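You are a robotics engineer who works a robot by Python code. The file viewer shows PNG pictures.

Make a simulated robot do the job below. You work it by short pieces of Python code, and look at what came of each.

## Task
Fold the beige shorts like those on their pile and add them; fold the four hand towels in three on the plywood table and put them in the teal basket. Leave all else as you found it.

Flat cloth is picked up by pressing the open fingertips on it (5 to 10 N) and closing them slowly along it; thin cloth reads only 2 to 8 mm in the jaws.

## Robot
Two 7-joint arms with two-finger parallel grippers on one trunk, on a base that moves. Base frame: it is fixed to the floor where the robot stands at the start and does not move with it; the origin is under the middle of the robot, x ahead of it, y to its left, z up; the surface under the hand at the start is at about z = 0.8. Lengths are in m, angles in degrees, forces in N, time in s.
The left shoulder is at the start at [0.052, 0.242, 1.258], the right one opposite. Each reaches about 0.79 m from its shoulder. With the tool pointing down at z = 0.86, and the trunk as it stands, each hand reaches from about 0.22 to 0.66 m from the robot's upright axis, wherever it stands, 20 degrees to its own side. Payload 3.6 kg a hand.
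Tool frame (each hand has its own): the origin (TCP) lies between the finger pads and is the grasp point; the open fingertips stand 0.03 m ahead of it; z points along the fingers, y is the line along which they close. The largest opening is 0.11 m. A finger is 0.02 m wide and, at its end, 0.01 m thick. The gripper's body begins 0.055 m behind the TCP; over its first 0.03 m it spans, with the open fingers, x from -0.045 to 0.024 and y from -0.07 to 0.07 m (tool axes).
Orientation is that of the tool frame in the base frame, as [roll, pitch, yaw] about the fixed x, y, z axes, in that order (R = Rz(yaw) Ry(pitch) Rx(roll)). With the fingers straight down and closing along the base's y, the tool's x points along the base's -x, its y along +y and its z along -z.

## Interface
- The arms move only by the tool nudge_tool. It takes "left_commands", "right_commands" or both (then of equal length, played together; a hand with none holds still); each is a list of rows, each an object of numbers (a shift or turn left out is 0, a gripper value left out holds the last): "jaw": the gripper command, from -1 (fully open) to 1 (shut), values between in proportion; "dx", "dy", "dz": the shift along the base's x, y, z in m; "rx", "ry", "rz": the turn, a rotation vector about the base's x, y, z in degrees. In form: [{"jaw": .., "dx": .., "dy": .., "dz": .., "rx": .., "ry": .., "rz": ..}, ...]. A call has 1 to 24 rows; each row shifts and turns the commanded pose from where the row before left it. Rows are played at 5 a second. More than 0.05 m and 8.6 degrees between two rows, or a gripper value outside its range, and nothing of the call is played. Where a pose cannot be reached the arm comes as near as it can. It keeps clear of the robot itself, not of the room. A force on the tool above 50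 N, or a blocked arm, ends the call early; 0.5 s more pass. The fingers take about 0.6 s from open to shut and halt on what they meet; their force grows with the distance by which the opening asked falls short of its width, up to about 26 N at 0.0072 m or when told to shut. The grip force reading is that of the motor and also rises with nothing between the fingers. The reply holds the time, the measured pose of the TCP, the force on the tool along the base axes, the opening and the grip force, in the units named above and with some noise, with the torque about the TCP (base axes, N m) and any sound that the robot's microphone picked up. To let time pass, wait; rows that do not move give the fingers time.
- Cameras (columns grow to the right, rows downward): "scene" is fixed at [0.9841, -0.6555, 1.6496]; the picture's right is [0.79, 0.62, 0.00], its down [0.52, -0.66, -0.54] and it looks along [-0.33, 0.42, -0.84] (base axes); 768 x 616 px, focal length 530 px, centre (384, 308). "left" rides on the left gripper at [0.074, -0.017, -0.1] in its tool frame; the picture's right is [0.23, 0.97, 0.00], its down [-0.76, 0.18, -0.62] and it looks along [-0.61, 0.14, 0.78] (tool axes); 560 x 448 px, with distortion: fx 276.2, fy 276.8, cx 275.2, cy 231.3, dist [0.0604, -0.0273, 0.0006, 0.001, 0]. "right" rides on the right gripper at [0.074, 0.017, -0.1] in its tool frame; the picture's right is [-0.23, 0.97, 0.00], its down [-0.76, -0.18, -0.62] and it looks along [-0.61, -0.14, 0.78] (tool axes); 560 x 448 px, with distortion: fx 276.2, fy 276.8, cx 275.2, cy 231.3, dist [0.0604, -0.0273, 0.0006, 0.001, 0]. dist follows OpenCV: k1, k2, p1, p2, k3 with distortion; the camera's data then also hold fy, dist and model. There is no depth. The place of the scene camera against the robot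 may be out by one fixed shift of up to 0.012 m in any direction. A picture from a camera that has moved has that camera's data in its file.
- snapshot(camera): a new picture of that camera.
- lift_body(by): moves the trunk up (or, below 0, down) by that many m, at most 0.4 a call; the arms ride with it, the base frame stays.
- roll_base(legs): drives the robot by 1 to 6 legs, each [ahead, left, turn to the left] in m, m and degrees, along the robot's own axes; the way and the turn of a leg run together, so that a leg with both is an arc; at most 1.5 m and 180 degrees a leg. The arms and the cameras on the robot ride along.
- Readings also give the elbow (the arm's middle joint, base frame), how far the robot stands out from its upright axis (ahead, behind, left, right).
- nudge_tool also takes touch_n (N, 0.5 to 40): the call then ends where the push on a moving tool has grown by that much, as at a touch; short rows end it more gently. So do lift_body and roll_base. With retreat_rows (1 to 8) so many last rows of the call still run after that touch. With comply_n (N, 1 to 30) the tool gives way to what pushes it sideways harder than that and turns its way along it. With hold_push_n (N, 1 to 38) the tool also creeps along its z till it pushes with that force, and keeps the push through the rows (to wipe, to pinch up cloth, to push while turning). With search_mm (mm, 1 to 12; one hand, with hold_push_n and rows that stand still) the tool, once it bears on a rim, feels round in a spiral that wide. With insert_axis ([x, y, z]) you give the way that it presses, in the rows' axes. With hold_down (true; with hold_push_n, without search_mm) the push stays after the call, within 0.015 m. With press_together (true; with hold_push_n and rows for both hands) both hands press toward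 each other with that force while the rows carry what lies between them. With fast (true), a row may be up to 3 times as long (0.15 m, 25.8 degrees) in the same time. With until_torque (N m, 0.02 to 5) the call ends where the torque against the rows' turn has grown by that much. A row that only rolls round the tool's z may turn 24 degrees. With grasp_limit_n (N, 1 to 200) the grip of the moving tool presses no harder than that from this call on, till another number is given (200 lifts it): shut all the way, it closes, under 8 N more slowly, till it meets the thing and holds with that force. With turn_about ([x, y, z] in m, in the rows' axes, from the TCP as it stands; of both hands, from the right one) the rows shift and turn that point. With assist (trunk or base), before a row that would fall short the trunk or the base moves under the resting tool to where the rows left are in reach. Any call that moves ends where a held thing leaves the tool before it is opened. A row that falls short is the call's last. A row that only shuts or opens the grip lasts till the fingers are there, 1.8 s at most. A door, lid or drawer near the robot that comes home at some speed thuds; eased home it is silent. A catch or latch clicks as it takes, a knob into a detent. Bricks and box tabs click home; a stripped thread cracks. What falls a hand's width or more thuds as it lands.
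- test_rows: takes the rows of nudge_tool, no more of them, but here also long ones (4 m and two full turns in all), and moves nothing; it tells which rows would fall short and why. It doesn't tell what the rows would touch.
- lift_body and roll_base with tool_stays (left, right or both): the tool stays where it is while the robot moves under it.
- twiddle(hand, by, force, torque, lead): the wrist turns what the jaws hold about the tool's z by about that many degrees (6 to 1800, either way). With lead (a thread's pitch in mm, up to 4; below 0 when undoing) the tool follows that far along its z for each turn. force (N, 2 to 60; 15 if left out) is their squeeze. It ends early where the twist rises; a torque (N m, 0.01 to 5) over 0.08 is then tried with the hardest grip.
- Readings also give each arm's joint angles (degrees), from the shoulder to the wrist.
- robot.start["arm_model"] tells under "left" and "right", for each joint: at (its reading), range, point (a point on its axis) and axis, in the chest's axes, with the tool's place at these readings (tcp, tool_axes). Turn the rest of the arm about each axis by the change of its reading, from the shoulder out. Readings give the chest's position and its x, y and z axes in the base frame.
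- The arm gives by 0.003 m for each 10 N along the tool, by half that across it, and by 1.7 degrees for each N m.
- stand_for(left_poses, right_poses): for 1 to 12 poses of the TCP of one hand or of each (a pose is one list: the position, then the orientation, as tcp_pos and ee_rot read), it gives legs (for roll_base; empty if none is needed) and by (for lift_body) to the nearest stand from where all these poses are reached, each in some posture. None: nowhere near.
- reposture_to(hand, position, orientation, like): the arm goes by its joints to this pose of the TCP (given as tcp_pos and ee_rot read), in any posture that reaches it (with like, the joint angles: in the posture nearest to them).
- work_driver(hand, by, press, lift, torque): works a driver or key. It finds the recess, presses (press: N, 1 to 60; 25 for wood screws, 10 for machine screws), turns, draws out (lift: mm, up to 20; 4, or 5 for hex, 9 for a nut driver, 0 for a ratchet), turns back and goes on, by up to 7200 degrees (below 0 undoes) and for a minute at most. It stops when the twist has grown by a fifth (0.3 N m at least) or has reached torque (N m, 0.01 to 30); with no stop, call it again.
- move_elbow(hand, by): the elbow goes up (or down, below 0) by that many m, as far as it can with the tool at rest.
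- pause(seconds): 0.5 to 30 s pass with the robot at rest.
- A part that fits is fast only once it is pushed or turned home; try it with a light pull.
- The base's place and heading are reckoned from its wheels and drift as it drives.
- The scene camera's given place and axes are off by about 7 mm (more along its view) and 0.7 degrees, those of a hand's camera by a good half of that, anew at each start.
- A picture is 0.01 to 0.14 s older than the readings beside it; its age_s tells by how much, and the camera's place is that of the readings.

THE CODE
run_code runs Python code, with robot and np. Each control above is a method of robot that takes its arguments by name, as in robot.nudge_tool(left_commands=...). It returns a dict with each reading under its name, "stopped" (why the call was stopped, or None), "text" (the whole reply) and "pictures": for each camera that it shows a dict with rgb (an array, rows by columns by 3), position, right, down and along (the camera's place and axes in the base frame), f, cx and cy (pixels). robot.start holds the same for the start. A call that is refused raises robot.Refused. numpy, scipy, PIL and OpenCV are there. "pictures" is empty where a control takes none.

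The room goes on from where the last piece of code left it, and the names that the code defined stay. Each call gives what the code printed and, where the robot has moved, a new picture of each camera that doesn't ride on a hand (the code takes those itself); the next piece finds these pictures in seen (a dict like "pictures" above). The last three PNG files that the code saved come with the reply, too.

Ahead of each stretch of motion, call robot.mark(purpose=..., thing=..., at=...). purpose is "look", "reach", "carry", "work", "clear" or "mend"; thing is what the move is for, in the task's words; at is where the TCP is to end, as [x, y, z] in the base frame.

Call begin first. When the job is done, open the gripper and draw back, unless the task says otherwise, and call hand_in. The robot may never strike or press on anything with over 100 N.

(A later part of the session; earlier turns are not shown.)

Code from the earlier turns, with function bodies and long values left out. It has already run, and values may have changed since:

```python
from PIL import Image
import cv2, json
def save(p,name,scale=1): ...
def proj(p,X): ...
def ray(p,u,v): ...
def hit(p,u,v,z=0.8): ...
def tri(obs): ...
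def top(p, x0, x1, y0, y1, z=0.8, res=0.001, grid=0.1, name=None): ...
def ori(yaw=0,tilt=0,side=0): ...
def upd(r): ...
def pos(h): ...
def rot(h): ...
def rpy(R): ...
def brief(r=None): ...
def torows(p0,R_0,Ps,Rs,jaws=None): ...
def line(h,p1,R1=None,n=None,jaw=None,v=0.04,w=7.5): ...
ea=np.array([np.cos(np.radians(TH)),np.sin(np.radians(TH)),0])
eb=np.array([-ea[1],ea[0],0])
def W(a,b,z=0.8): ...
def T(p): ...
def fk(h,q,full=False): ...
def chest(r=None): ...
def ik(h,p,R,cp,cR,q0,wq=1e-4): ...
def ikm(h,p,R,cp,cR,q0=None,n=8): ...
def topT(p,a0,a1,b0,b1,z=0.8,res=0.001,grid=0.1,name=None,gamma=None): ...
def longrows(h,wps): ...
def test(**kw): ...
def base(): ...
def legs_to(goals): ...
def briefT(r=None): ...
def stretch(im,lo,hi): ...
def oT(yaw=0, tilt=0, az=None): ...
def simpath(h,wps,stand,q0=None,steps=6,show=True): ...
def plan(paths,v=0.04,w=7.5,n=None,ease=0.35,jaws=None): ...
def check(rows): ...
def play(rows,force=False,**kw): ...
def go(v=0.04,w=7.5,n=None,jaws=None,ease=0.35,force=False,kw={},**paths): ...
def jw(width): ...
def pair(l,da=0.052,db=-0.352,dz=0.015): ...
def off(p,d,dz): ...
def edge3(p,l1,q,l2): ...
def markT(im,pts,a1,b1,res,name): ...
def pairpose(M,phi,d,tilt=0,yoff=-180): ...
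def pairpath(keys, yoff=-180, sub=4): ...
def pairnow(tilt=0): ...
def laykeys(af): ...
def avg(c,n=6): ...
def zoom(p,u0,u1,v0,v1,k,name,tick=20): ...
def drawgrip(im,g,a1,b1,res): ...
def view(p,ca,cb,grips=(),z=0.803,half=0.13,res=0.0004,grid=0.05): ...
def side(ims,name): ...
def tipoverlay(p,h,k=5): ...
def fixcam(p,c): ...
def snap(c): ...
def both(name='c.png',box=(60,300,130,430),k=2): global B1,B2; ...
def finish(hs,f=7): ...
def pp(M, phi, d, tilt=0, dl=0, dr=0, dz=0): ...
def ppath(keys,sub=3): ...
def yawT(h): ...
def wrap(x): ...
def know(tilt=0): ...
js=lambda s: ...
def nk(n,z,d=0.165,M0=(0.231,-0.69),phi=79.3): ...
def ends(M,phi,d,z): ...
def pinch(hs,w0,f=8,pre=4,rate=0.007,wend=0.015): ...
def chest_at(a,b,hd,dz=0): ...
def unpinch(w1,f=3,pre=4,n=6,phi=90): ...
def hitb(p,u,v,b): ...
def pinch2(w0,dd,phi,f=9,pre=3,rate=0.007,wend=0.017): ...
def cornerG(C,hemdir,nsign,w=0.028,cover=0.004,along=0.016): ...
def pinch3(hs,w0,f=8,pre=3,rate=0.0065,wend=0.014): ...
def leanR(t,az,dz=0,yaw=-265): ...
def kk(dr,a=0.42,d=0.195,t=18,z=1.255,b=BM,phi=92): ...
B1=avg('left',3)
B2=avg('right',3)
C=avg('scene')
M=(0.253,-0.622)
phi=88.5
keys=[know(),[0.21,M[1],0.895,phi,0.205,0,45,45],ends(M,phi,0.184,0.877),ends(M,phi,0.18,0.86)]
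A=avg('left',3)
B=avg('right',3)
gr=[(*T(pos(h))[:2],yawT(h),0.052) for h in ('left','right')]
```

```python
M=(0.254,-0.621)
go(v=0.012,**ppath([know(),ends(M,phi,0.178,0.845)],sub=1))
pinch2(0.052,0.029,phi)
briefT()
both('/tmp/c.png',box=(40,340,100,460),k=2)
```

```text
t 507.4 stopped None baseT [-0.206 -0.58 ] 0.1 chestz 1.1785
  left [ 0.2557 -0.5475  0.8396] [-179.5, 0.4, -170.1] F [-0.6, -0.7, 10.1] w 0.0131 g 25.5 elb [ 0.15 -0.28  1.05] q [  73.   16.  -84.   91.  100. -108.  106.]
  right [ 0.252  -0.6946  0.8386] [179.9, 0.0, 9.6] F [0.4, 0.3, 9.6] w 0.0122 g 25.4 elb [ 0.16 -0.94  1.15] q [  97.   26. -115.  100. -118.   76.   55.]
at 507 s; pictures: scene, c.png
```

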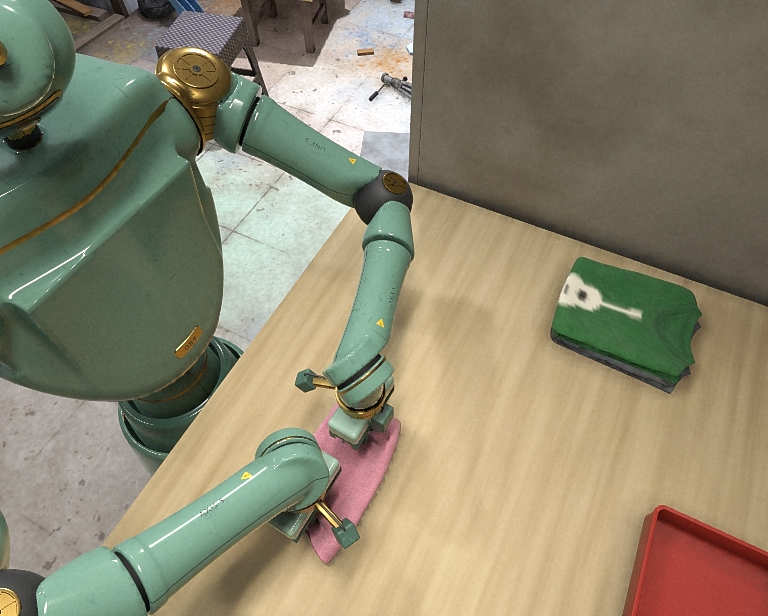

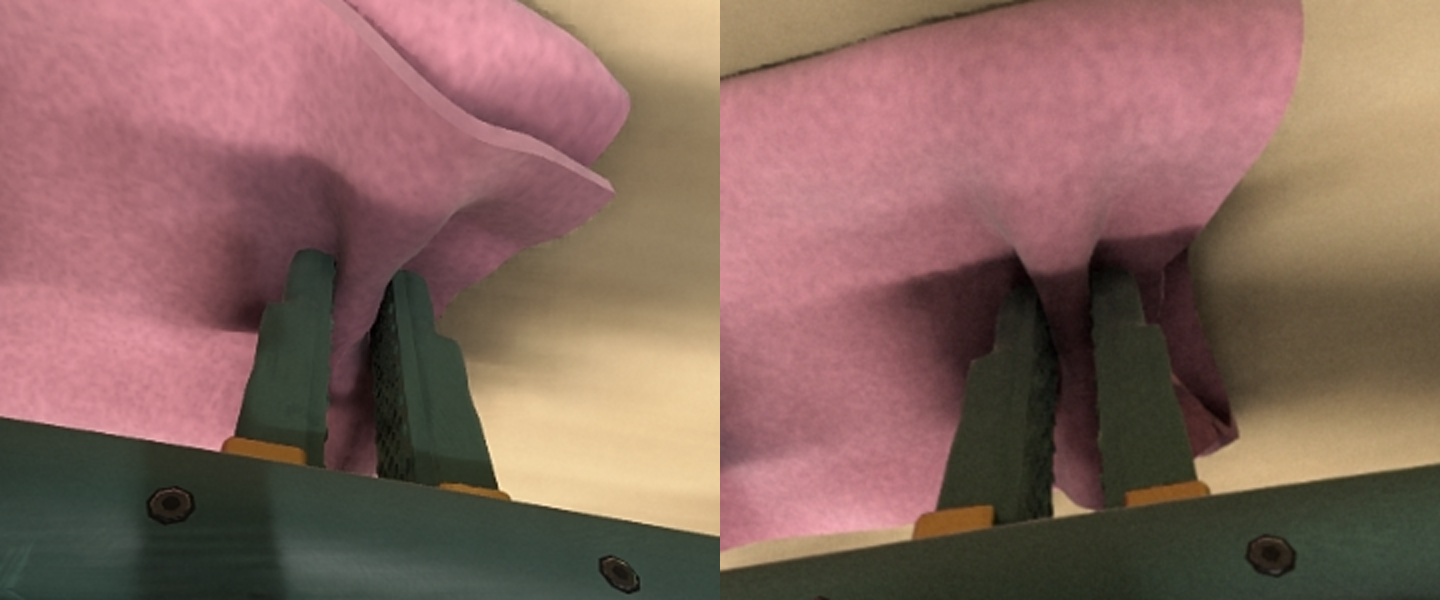

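```python
robot.mark(purpose='carry',thing='folded pink hand towel to the teal basket',at=[float(x) for x in W(0.168,-1.221,0.888)])
keys=[know(),ends(M,89,0.148,0.89),ends((0.245,-0.68),96,0.148,0.965),ends((0.235,-0.783),105,0.148,1.01)]
go(v=0.028,**ppath(keys))
briefT()
both('/tmp/c.png',box=(0,448,0,560),k=1)
```

```text
t 510.1 stopped None baseT [-0.206 -0.58 ] 0.1 chestz 1.1785
  left [ 0.216  -0.7119  1.0062] [179.8, 0.0, -153.9] F [1.5, -3.2, -0.3] w 0.012 g 22.3 elb [ 0.17 -0.43  1.18] q [  99.  -11.  -86.   75.  128. -115.  139.]
  right [ 0.2534 -0.8541  1.0053] [-179.7, 0.2, 26.0] F [-1.8, 3.1, -0.4] w 0.0112 g 23.4 elb [ 0.06 -1.06  1.25] q [ 124.   54. -118.  111. -107.   94.    9.]
at 510 s; pictures: scene, c.png
```

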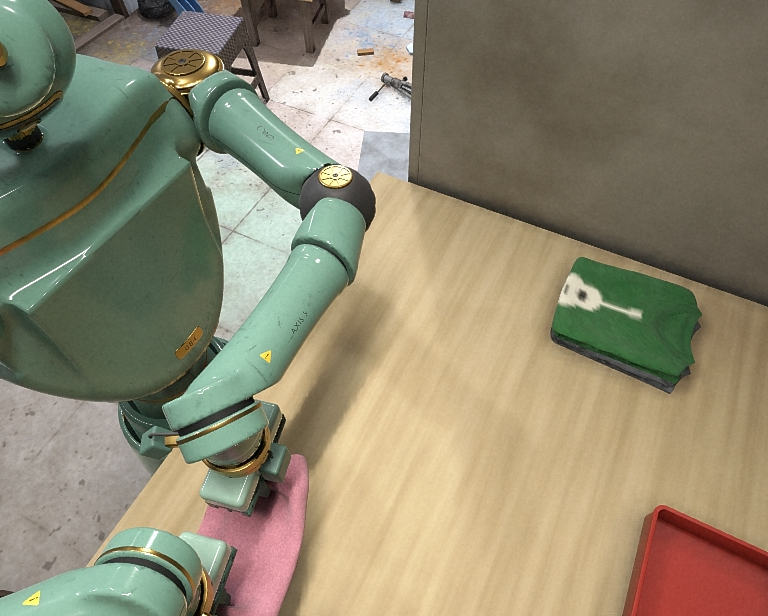

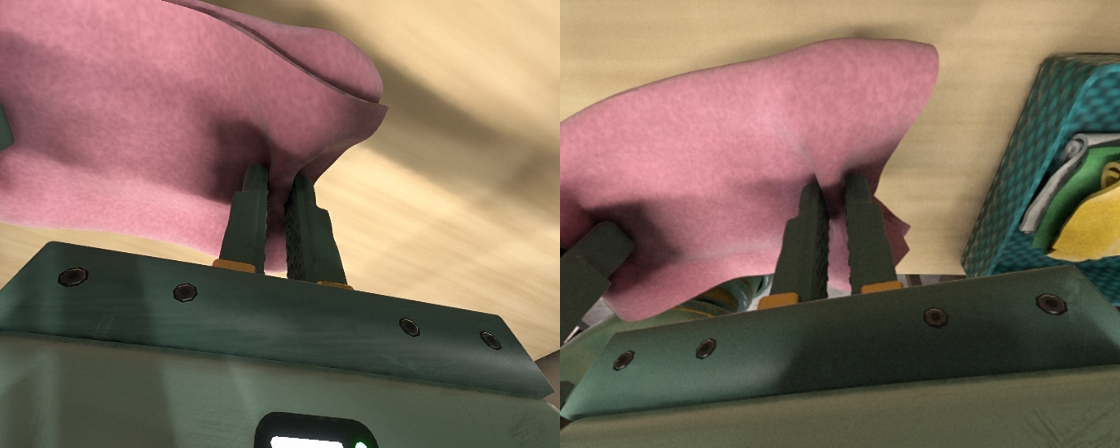

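```python
Bs=avg('right',6)
Image.fromarray(cv2.resize(Bs['rgb'][30:290,380:560],None,fx=4,fy=4,interpolation=cv2.INTER_CUBIC)).save('/tmp/z.png')
upd(robot.roll_base(legs=legs_to([(-0.21,-0.90,-15)])))
briefT()
A=avg('left',3);B=avg('right',3)
Image.fromarray(np.hstack([A['rgb'],B['rgb']])).save('/tmp/h.png')
Image.fromarray(np.hstack([topT(p,-0.02,0.36,-1.45,-0.98,z=0.85,res=0.0007,grid=0.05) for p in (A,B)])).save('/tmp/t.png')
```

```text
t 513.2 stopped None baseT [-0.214 -0.908] -15.0 chestz 1.1786
  left [ 0.1607 -1.1452  1.0056] [179.8, -0.1, -168.5] F [1.0, -3.7, -0.7] w 0.0122 g 22.7 elb [ 0.19 -0.86  1.18] q [  99.  -11.  -87.   75.  128. -114.  139.]
  right [ 0.1605 -1.2928  1.0053] [-179.7, 0.3, 11.5] F [-1.0, 3.3, -0.6] w 0.0114 g 23.6 elb [-0.08 -1.44  1.25] q [ 124.   54. -118.  111. -107.   94.    8.]
at 513 s; pictures: scene, z.png, h.png, t.png
```

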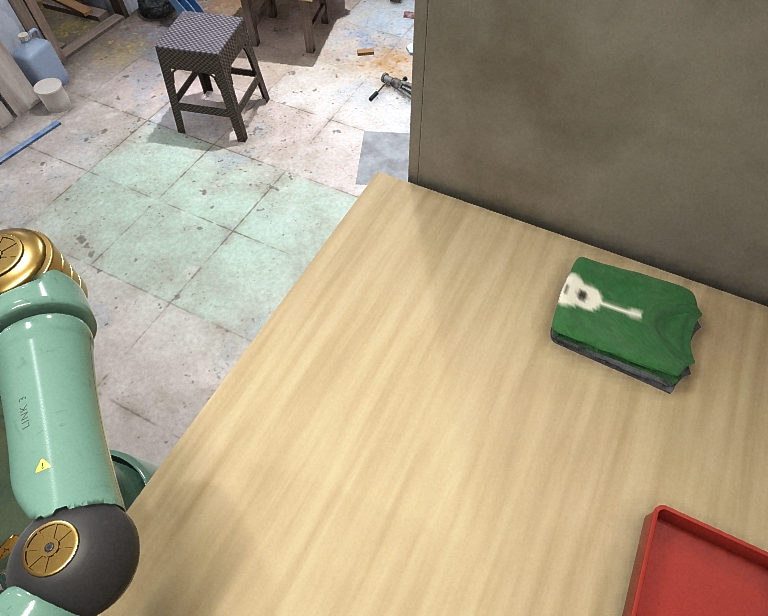

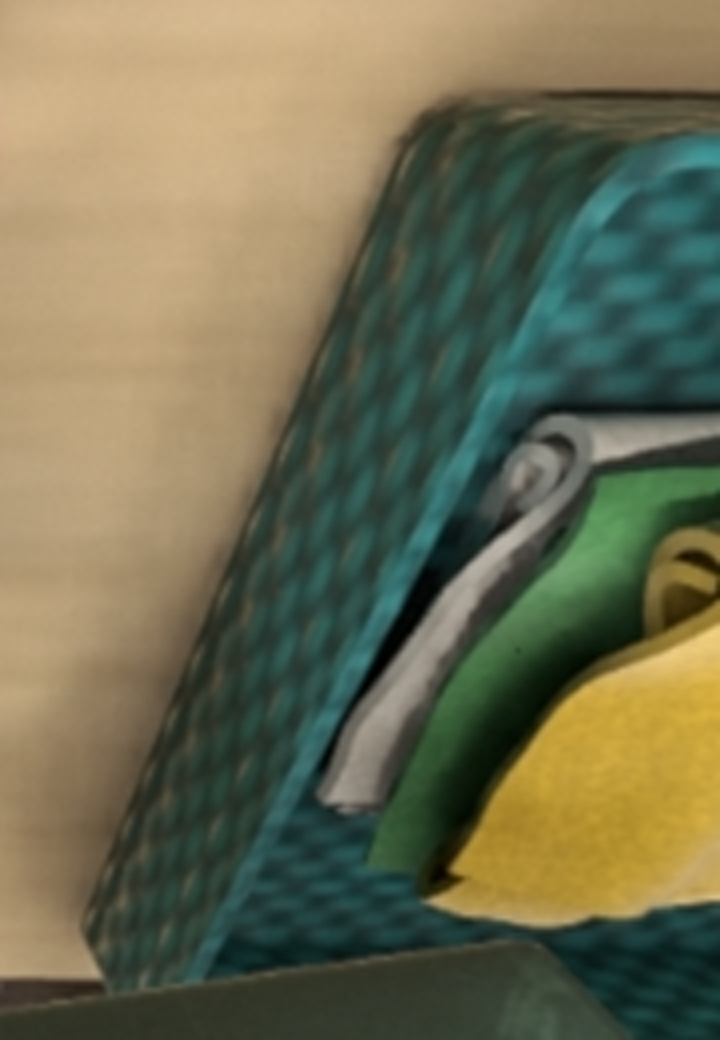

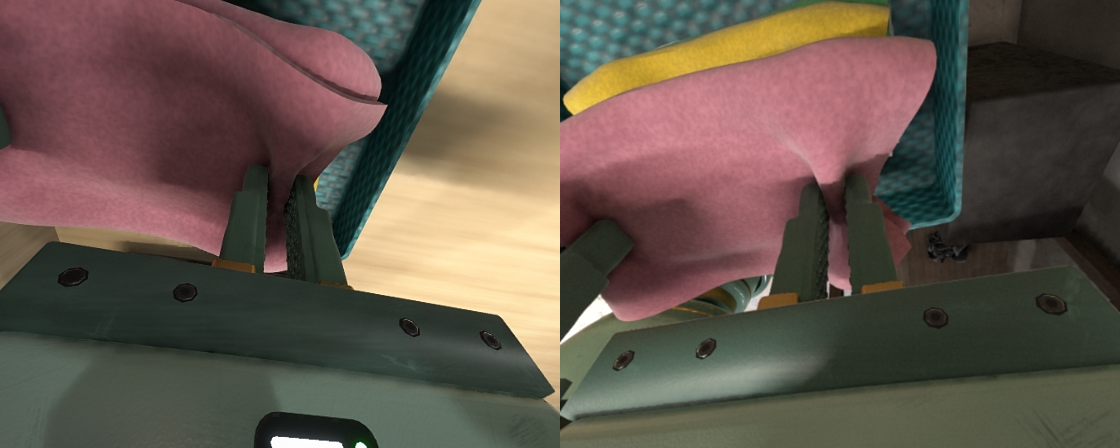

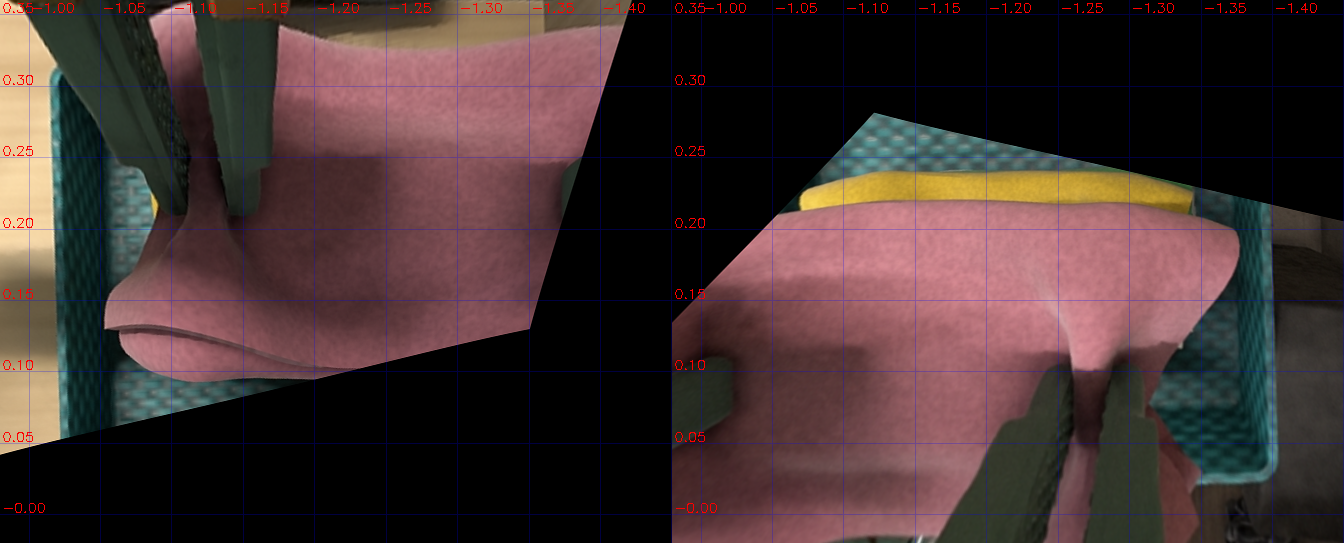

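```python
Image.fromarray(np.hstack([topT(p,-0.02,0.36,-1.45,-0.98,z=0.872,res=0.0006,grid=0.05) for p in (A,B)])).save('/tmp/t.png')
```

```text
at 513 s; pictures: t.png
```

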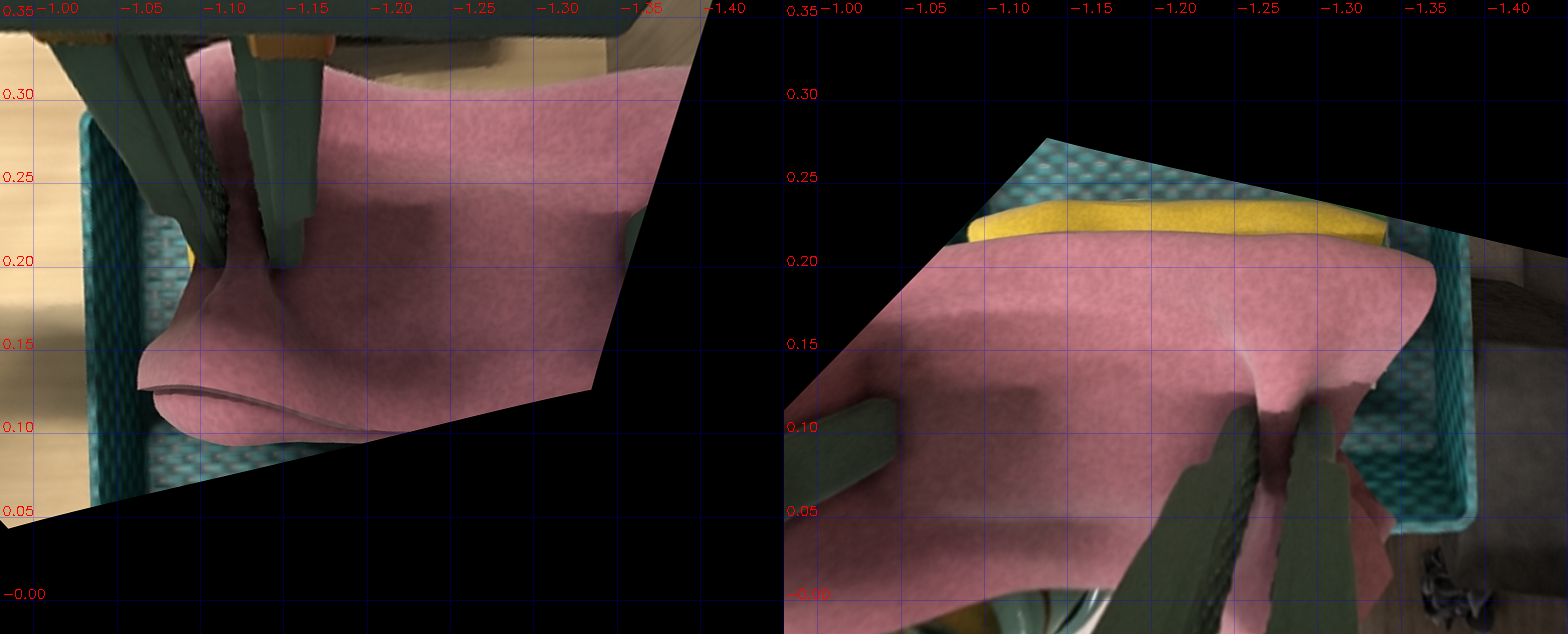

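```python
keys=[know(),ends((0.160,-1.215),90.5,0.148,0.955),ends((0.162,-1.215),90.5,0.148,0.925),ends((0.168,-1.215),90.5,0.148,0.895)]
go(v=0.018,**ppath(keys))
briefT()
both('/tmp/c.png',box=(0,448,0,560),k=1)
```

```text
t 514.9 stopped None baseT [-0.214 -0.907] -15.0 chestz 1.1788
  left [ 0.1659 -1.1408  0.8963] [179.8, -0.2, -168.2] F [0.4, -2.3, 2.8] w 0.012 g 22.1 elb [ 0.18 -0.85  1.11] q [  86.  -11.  -92.   72.  112. -105.  132.]
  right [ 0.1681 -1.287   0.8962] [-180.0, 0.1, 12.1] F [-2.0, 2.0, 2.2] w 0.0112 g 24.1 elb [-0.05 -1.43  1.2 ] q [ 108.   51. -119.  107. -113.   80.   16.]
at 515 s; pictures: scene, c.png
```

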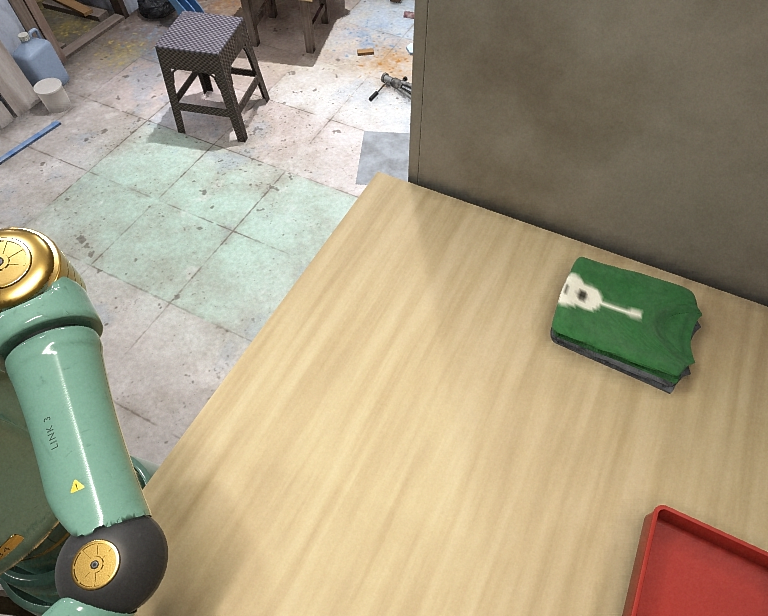

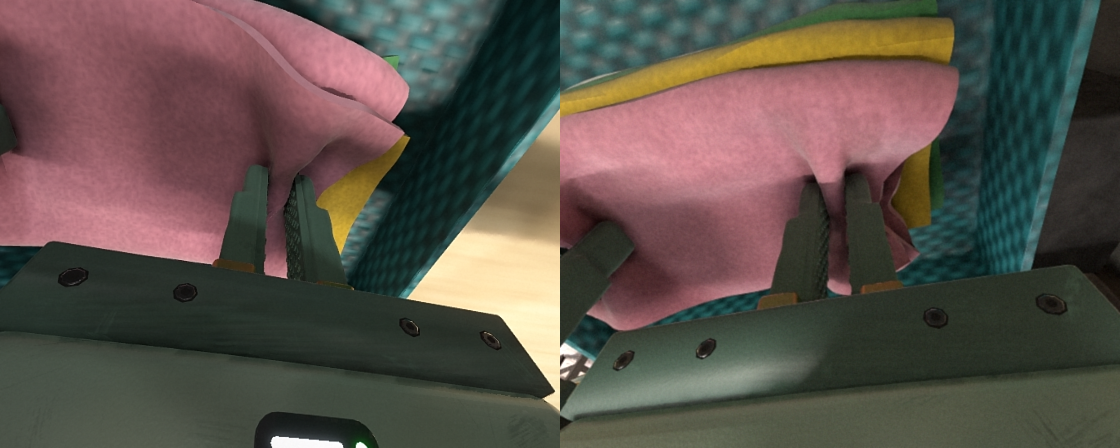

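```python
Image.fromarray(np.hstack([topT(p,0.02,0.32,-1.42,-1.0,z=0.872,res=0.0005,grid=0.05) for p in (B1,B2)])).save('/tmp/t.png')
```

```text
at 515 s; pictures: t.png
```

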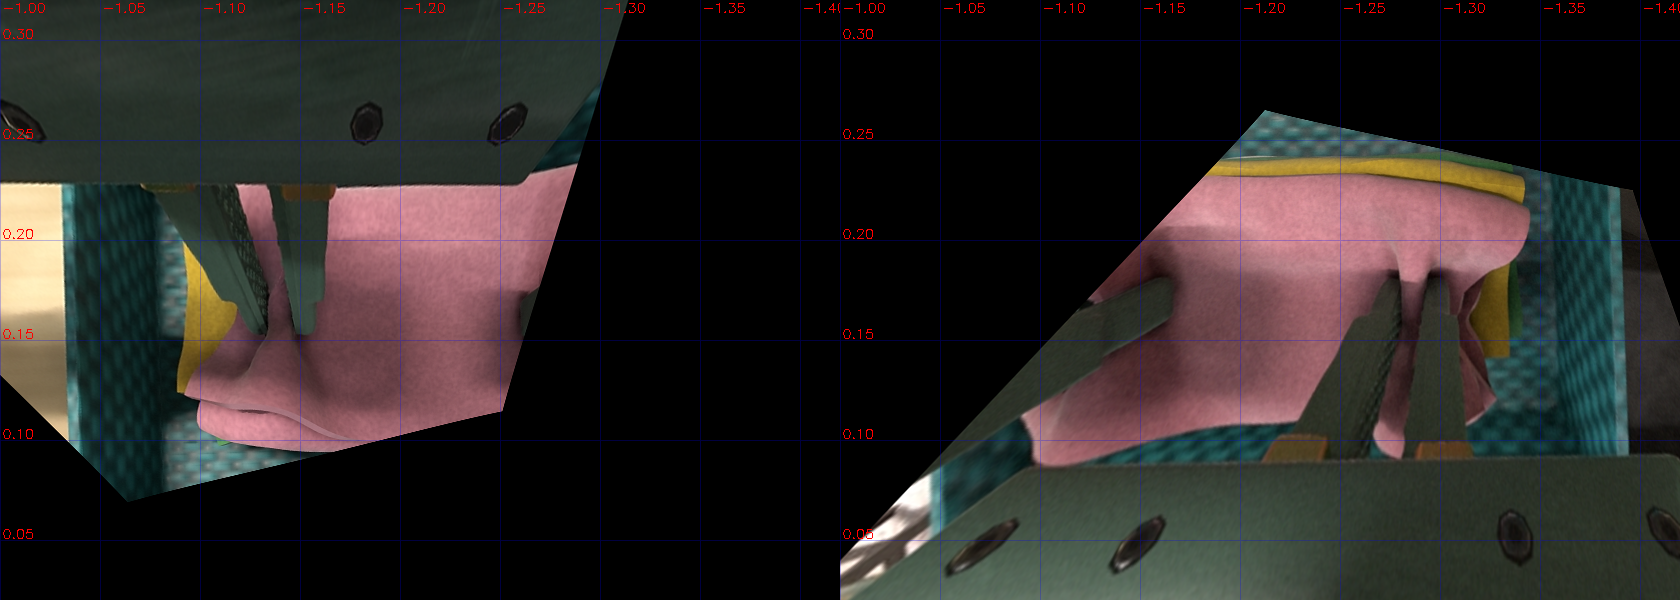

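```python
robot.mark(purpose='clear',thing='pink hand towel in the teal basket',at=[float(x) for x in W(0.168,-1.215,1.01)])
unpinch(0.052,f=5,pre=3,n=6,phi=90.5)
briefT()
both('/tmp/c.png',box=(0,448,0,560),k=1)
```

```text
t 517.4 stopped None baseT [-0.214 -0.907] -15.0 chestz 1.1787
  left [ 0.1664 -1.1205  0.8949] [-179.6, 0.1, -168.1] F [0.8, -3.0, 1.4] w 0.0522 g 2.0 elb [ 0.19 -0.83  1.11] q [  87.   -6.  -93.   79.  111. -104.  134.]
  right [ 0.1686 -1.3072  0.8942] [-179.7, 0.1, 12.0] F [-1.2, 2.6, 1.1] w 0.0502 g 2.5 elb [-0.06 -1.44  1.2 ] q [ 108.   53. -119.  105. -113.   80.   12.]
at 517 s; pictures: scene, c.png
```

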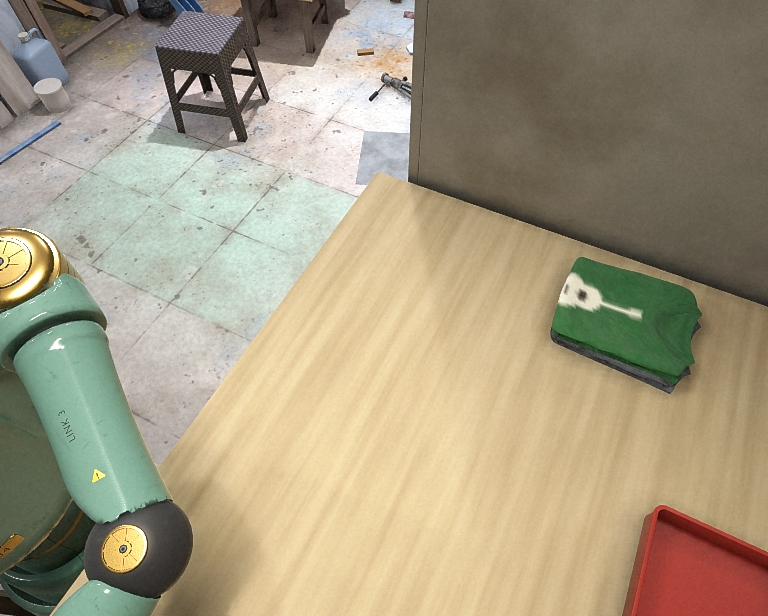

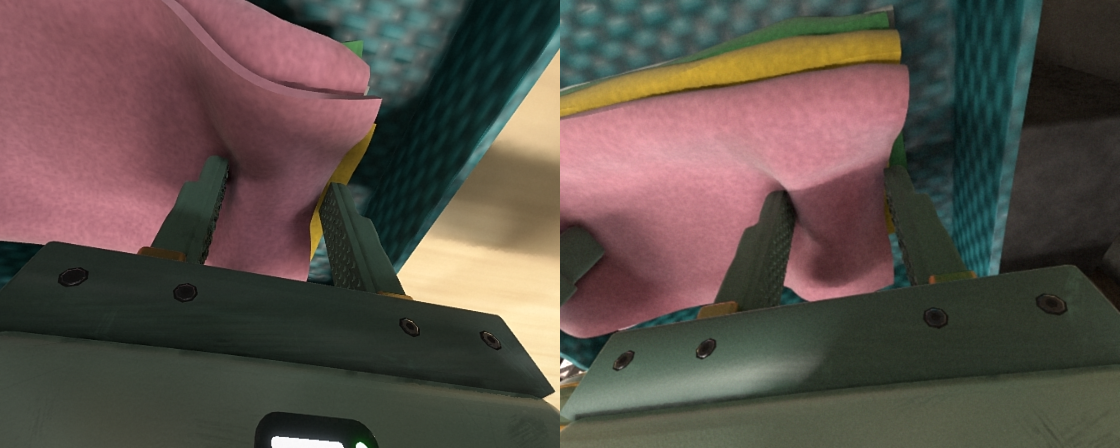

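```python
keys=[know(),ends((0.168,-1.215),90.5,0.19,0.935),ends((0.168,-1.215),90.5,0.23,1.03)]
go(v=0.028,jaws={h:(lambda x: jw(0.052+0.058*np.clip((x-0.3)/0.7,0,1))) for h in ('left','right')},**ppath(keys))
briefT()
A=avg('left',6);B=avg('right',6)
Image.fromarray(np.hstack([cv2.resize(p['rgb'],None,fx=1.6,fy=1.6,interpolation=cv2.INTER_CUBIC) for p in (A,B)])).save('/tmp/h.png')
Image.fromarray(np.hstack([topT(p,0.0,0.34,-1.42,-1.0,z=0.875,res=0.0005,grid=0.05) for p in (A,B)])).save('/tmp/t.png')
```

```text
t 519.1 stopped None baseT [-0.214 -0.907] -15.0 chestz 1.1783
  left [ 0.1677 -1.0988  1.0294] [179.7, 0.2, -168.6] F [-0.2, -0.3, -0.1] w 0.11 g 0.0 elb [ 0.21 -0.81  1.2 ] q [ 104.   -2.  -88.   86.  132. -114.  142.]
  right [ 0.1689 -1.3311  1.0299] [179.8, -0.4, 11.4] F [-0.7, 0.3, -0.1] w 0.1098 g 0.0 elb [-0.1  -1.44  1.25] q [ 126.   57. -117.  105. -108.   99.   -1.]
at 519 s; pictures: scene, h.png, t.png
```

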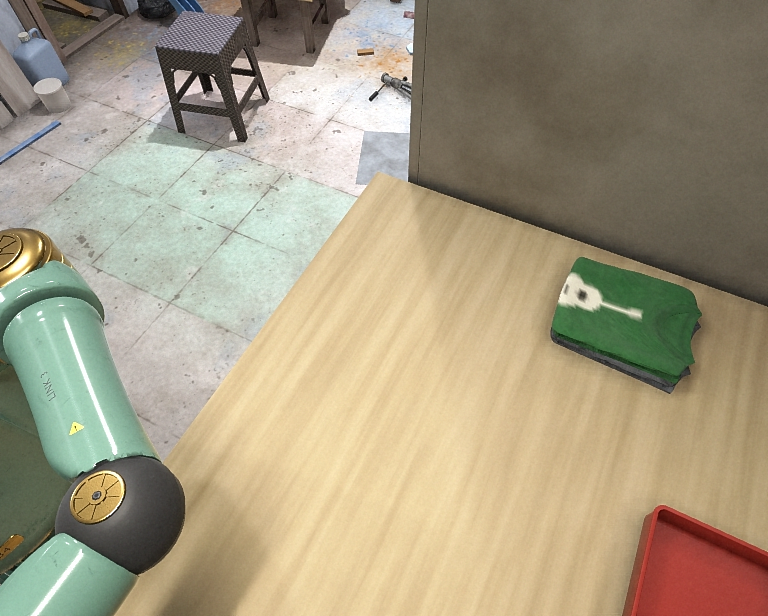

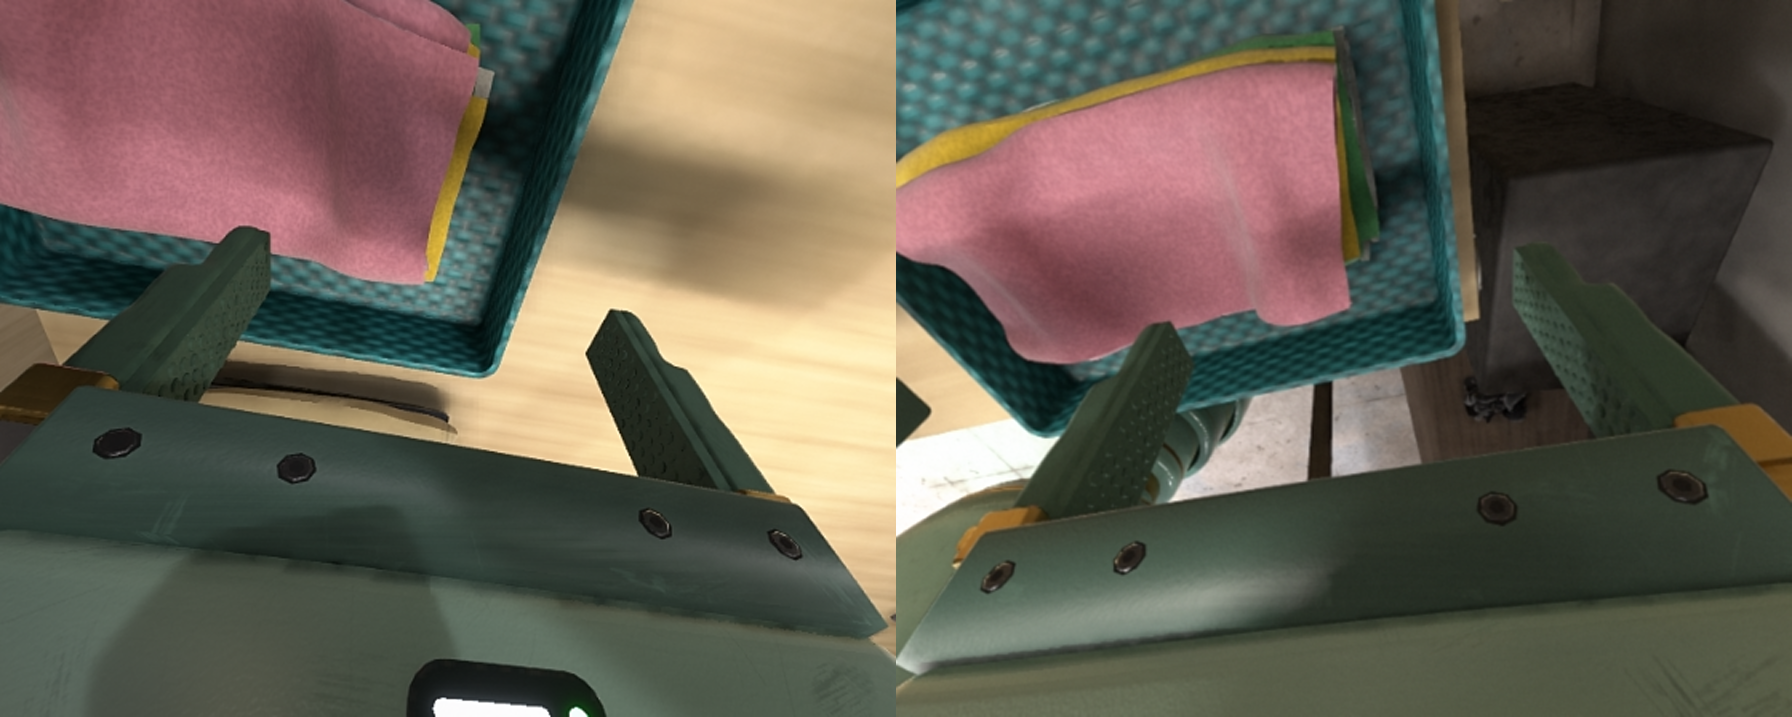

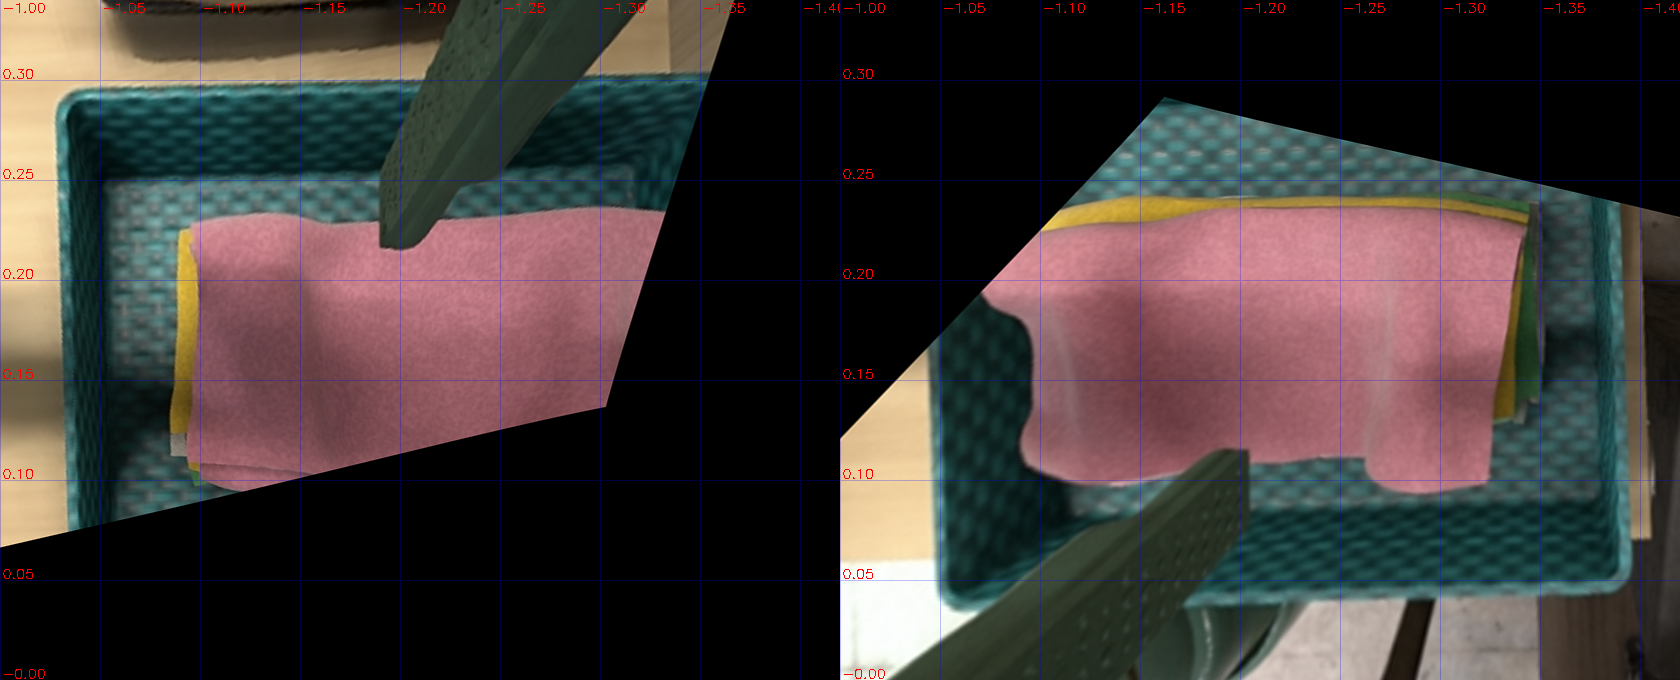

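```python
A=avg('left',16);B=avg('right',16)
from scipy.ndimage import gaussian_filter as gf
zs=np.arange(0.845,0.925,0.001); res=0.0006
def hp(im):
    g=im.astype(float).mean(2); g=gf(g,1.0)-gf(g,4); return g/np.sqrt(gf(g*g,8)+0.05)
best=None
for da,db in [(0,0),(0.002,0),(-0.002,0),(0,0.002),(0,-0.002),(0,0.004),(0,-0.004)]:
    Bq=dict(B); Bq['position']=np.array(B['position'])+da*ea+db*eb
    sc=np.array([gf(hp(topT(A,0.09,0.25,-1.35,-1.08,z=z,res=res,grid=0))*hp(topT(Bq,0.09,0.25,-1.35,-1.08,z=z,res=res,grid=0)),9) for z in zs])
    m=sc.max(0)[60:220,60:380].mean(); print(da,db,round(m,3))
    if best is None or m>best[0]: best=(m,sc)
sc=best[1]; Z=zs[sc.argmax(0)]; Q=sc.max(0)
col=cv2.applyColorMap(np.clip((Z-0.845)/0.08*255,0,255).astype(np.uint8),cv2.COLORMAP_JET)[...,::-1].copy(); col[Q<0.3]=0
Image.fromarray(cv2.resize(col,None,fx=2,fy=2,interpolation=cv2.INTER_NEAREST)).save('/tmp/z.png')
for a in (0.21,0.19,0.17,0.15,0.13):
    r=int((0.25-a)/res); print(a,[(round(Z[r,c],3) if Q[r,c]>0.3 else None) for c in range(25,440,25)])
```

```text
0 0 0.417
0.002 0 0.235
-0.002 0 0.238
0 0.002 0.299
0 -0.002 0.315
0 0.004 0.222
0 -0.004 0.227
0.21 [np.float64(0.852), None, None, None, np.float64(0.878), np.float64(0.868), None, None, None, np.float64(0.861), np.float64(0.864), np.float64(0.869), None, np.float64(0.887), np.float64(0.848), None, np.float64(0.856)]
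0.19 [None, None, None, np.float64(0.896), np.float64(0.879), np.float64(0.865), np.float64(0.861), np.float64(0.859), np.float64(0.857), np.float64(0.858), np.float64(0.858), np.float64(0.866), None, np.float64(0.889), np.float64(0.852), None, np.float64(0.852)]
0.17 [None, None, None, np.float64(0.893), None, np.float64(0.864), np.float64(0.859), np.float64(0.857), np.float64(0.856), np.float64(0.856), np.float64(0.857), None, None, None, None, None, np.float64(0.846)]
0.15 [np.float64(0.875), np.float64(0.874), None, np.float64(0.891), np.float64(0.886), np.float64(0.862), np.float64(0.858), np.float64(0.857), np.float64(0.857), np.float64(0.856), np.float64(0.857), None, None, None, None, None, None]
0.13 [np.float64(0.877), None, np.float64(0.91), np.float64(0.889), np.float64(0.883), np.float64(0.864), np.float64(0.858), np.float64(0.857), np.float64(0.857), None, np.float64(0.902), np.float64(0.906), np.float64(0.911), None, None, None, None]
at 519 s; pictures: z.png
```

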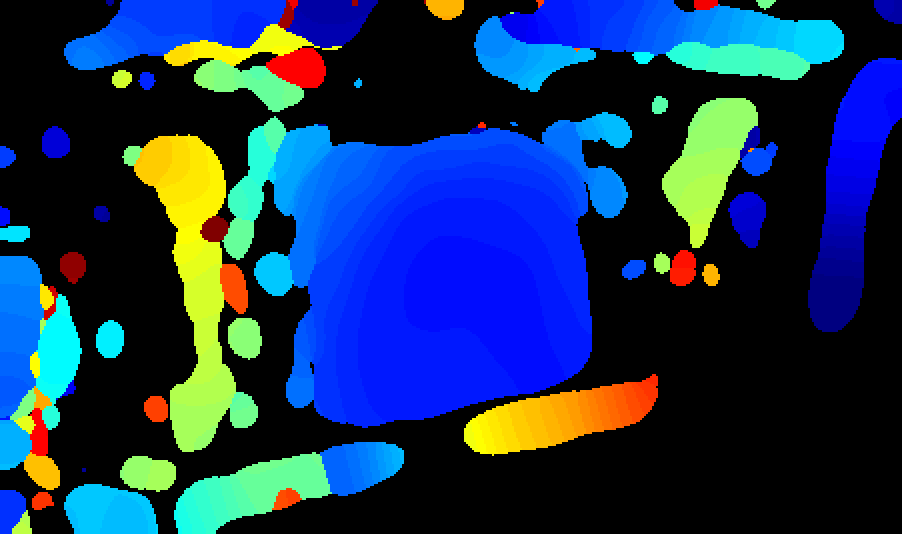

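```python
Mw=(0.167,-1.213)
keys=[know(),[Mw[0],Mw[1],0.99,91,0.205,0,45,45],[Mw[0],Mw[1],0.955,91,0.16,0,5,5],[Mw[0],Mw[1],0.938,91,0.148,0,0,0]]
print(np.round(know(),3))
rows=plan(ppath(keys),0.03,7.5,None,0.35,{h:(lambda x: jw(0.11-0.047*min(1,1.3*x))) for h in ('left','right')})
print(len(rows['left'])); print(check(rows))
```

```text
[ 0.168 -1.215  1.03  90.299  0.232  0.    89.902 89.9   -0.   ]
15
every row is in reach
at 519 s; pictures: scene
```

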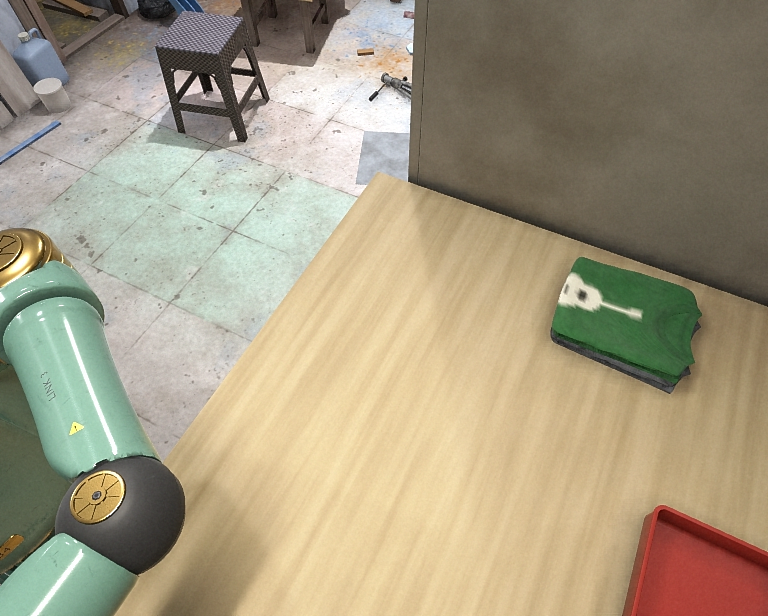

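```python
robot.mark(purpose='work',thing='smooth the folded hand towels flat in the teal basket',at=[float(x) for x in W(Mw[0],Mw[1],0.885)])
play(rows)
briefT()
A=avg('left',8);B=avg('right',8)
Image.fromarray(np.hstack([cv2.resize(p['rgb'][:330],None,fx=1.7,fy=1.7,interpolation=cv2.INTER_CUBIC) for p in (A,B)])).save('/tmp/h.png')
gr=[(*T(pos(h))[:2],yawT(h),0.063) for h in ('left','right')]
Image.fromarray(np.hstack([view(A,Mw[0],Mw[1]+0.07,gr,z=0.888),view(B,Mw[0],Mw[1]-0.07,gr,z=0.888)])).save('/tmp/t.png')
```

```text
t 522.6 stopped None baseT [-0.214 -0.907] -15.0 chestz 1.179
  left [ 0.1658 -1.1388  0.9382] [179.9, -0.1, 102.3] F [0.1, 0.1, -0.2] w 0.0631 g 0.1 elb [ 0.17 -0.85  1.08] q [  78.  -12.  -74.   75.  111. -129.   54.]
  right [ 0.1684 -1.2867  0.9378] [179.8, 0.4, -77.6] F [-0.4, -0.2, 0.0] w 0.0629 g 0.1 elb [-0.07 -1.44  1.2 ] q [ 108.   54. -111.  109. -115.   90.  101.]
at 523 s; pictures: scene, h.png, t.png
```

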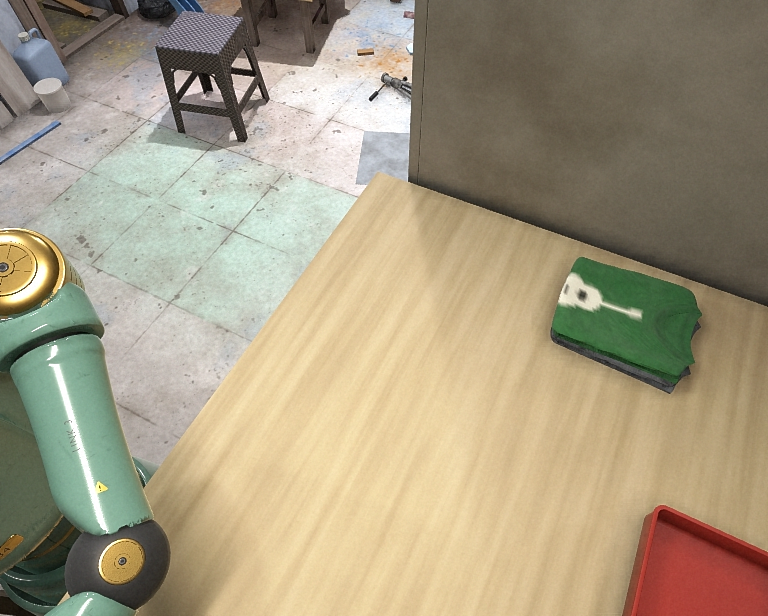

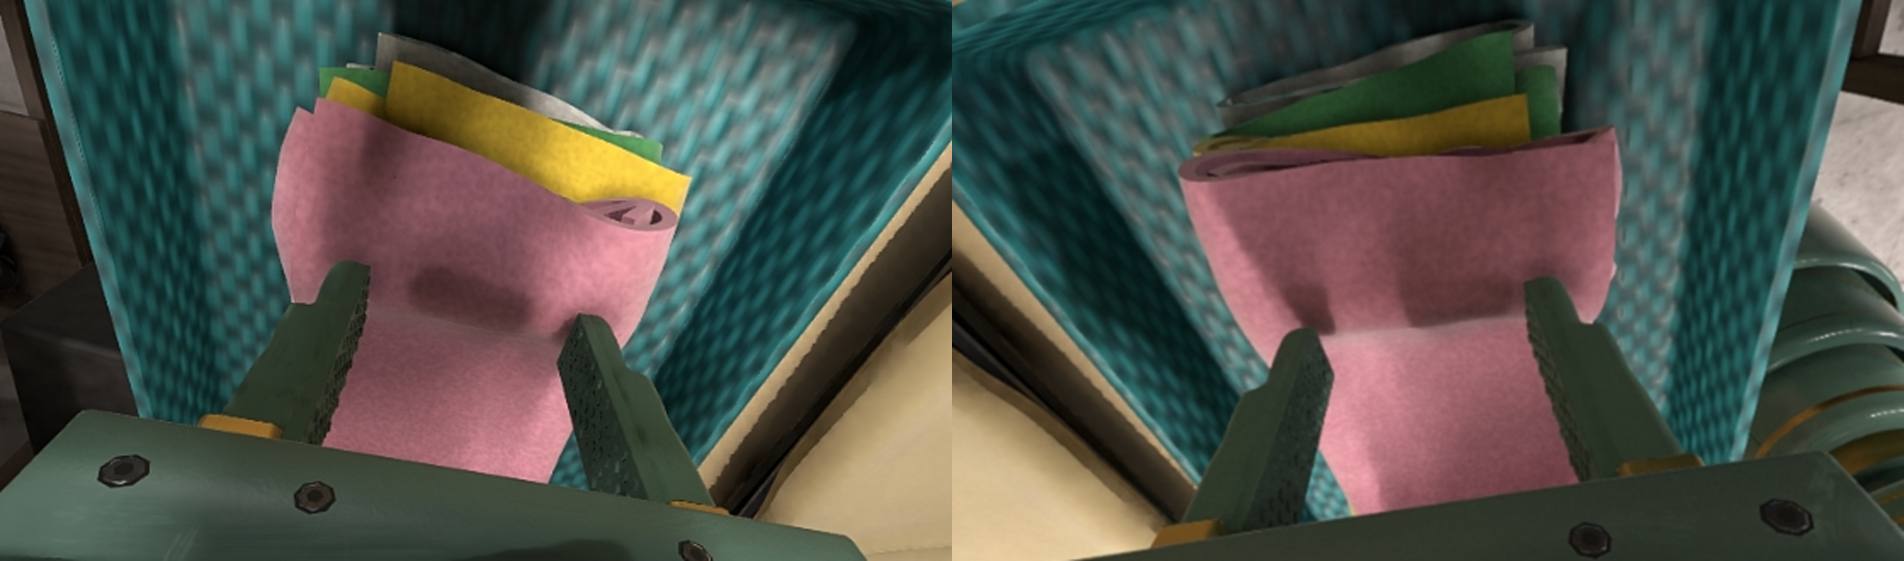

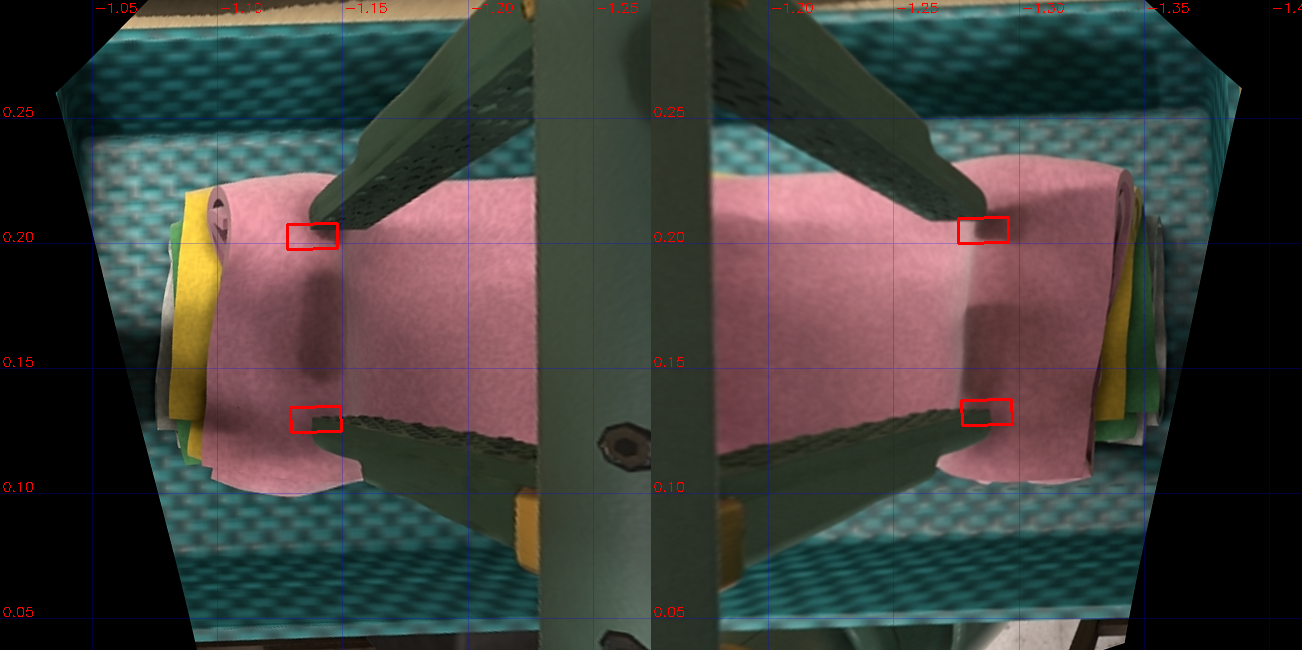

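```python
keys=[know()]+[[Mw[0],Mw[1],zt+0.03,91,0.148+2*o,0,0,0] for o,zt in [(0.0,0.892),(0.007,0.881),(0.014,0.869),(0.018,0.858),(0.019,0.851)]]
go(v=0.008,kw=dict(touch_n=12),**ppath(keys,sub=2))
briefT()
A=avg('left',4);B=avg('right',4)
Image.fromarray(np.hstack([cv2.resize(p['rgb'][:330],None,fx=1.7,fy=1.7,interpolation=cv2.INTER_CUBIC) for p in (A,B)])).save('/tmp/h.png')
gr=[(*T(pos(h))[:2],yawT(h),0.063) for h in ('left','right')]
Image.fromarray(np.hstack([view(A,Mw[0],Mw[1]+0.09,gr,z=0.862),view(B,Mw[0],Mw[1]-0.09,gr,z=0.862)])).save('/tmp/t.png')
```

```text
STOP stopped in row 9 (left hand): the force on the tool changed by as much as was asked; the commanded pose now lies on the row's line, as far along as the tool got
t 525.9 stopped stopped in row 9 (left hand): the force on the tool changed by as much as was asked; the commanded pose now lies on the row's line, as far along as the tool got baseT [-0.214 -0.907] -15.0 chestz 1.179
  left [ 0.1635 -1.1224  0.888 ] [180.0, 0.7, 102.0] F [0.8, -4.6, 7.7] w 0.0625 g 0.0 elb [ 0.17 -0.83  1.04] q [  71.   -8.  -76.   78.  102. -124.   49.]
  right [ 0.1684 -1.3037  0.8886] [-179.8, 0.6, -77.4] F [-1.6, 4.0, 6.7] w 0.0627 g 0.0 elb [-0.07 -1.44  1.17] q [ 101.   54. -111.  105. -117.   84.  100.]
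at 526 s; pictures: scene, h.png, t.png
```

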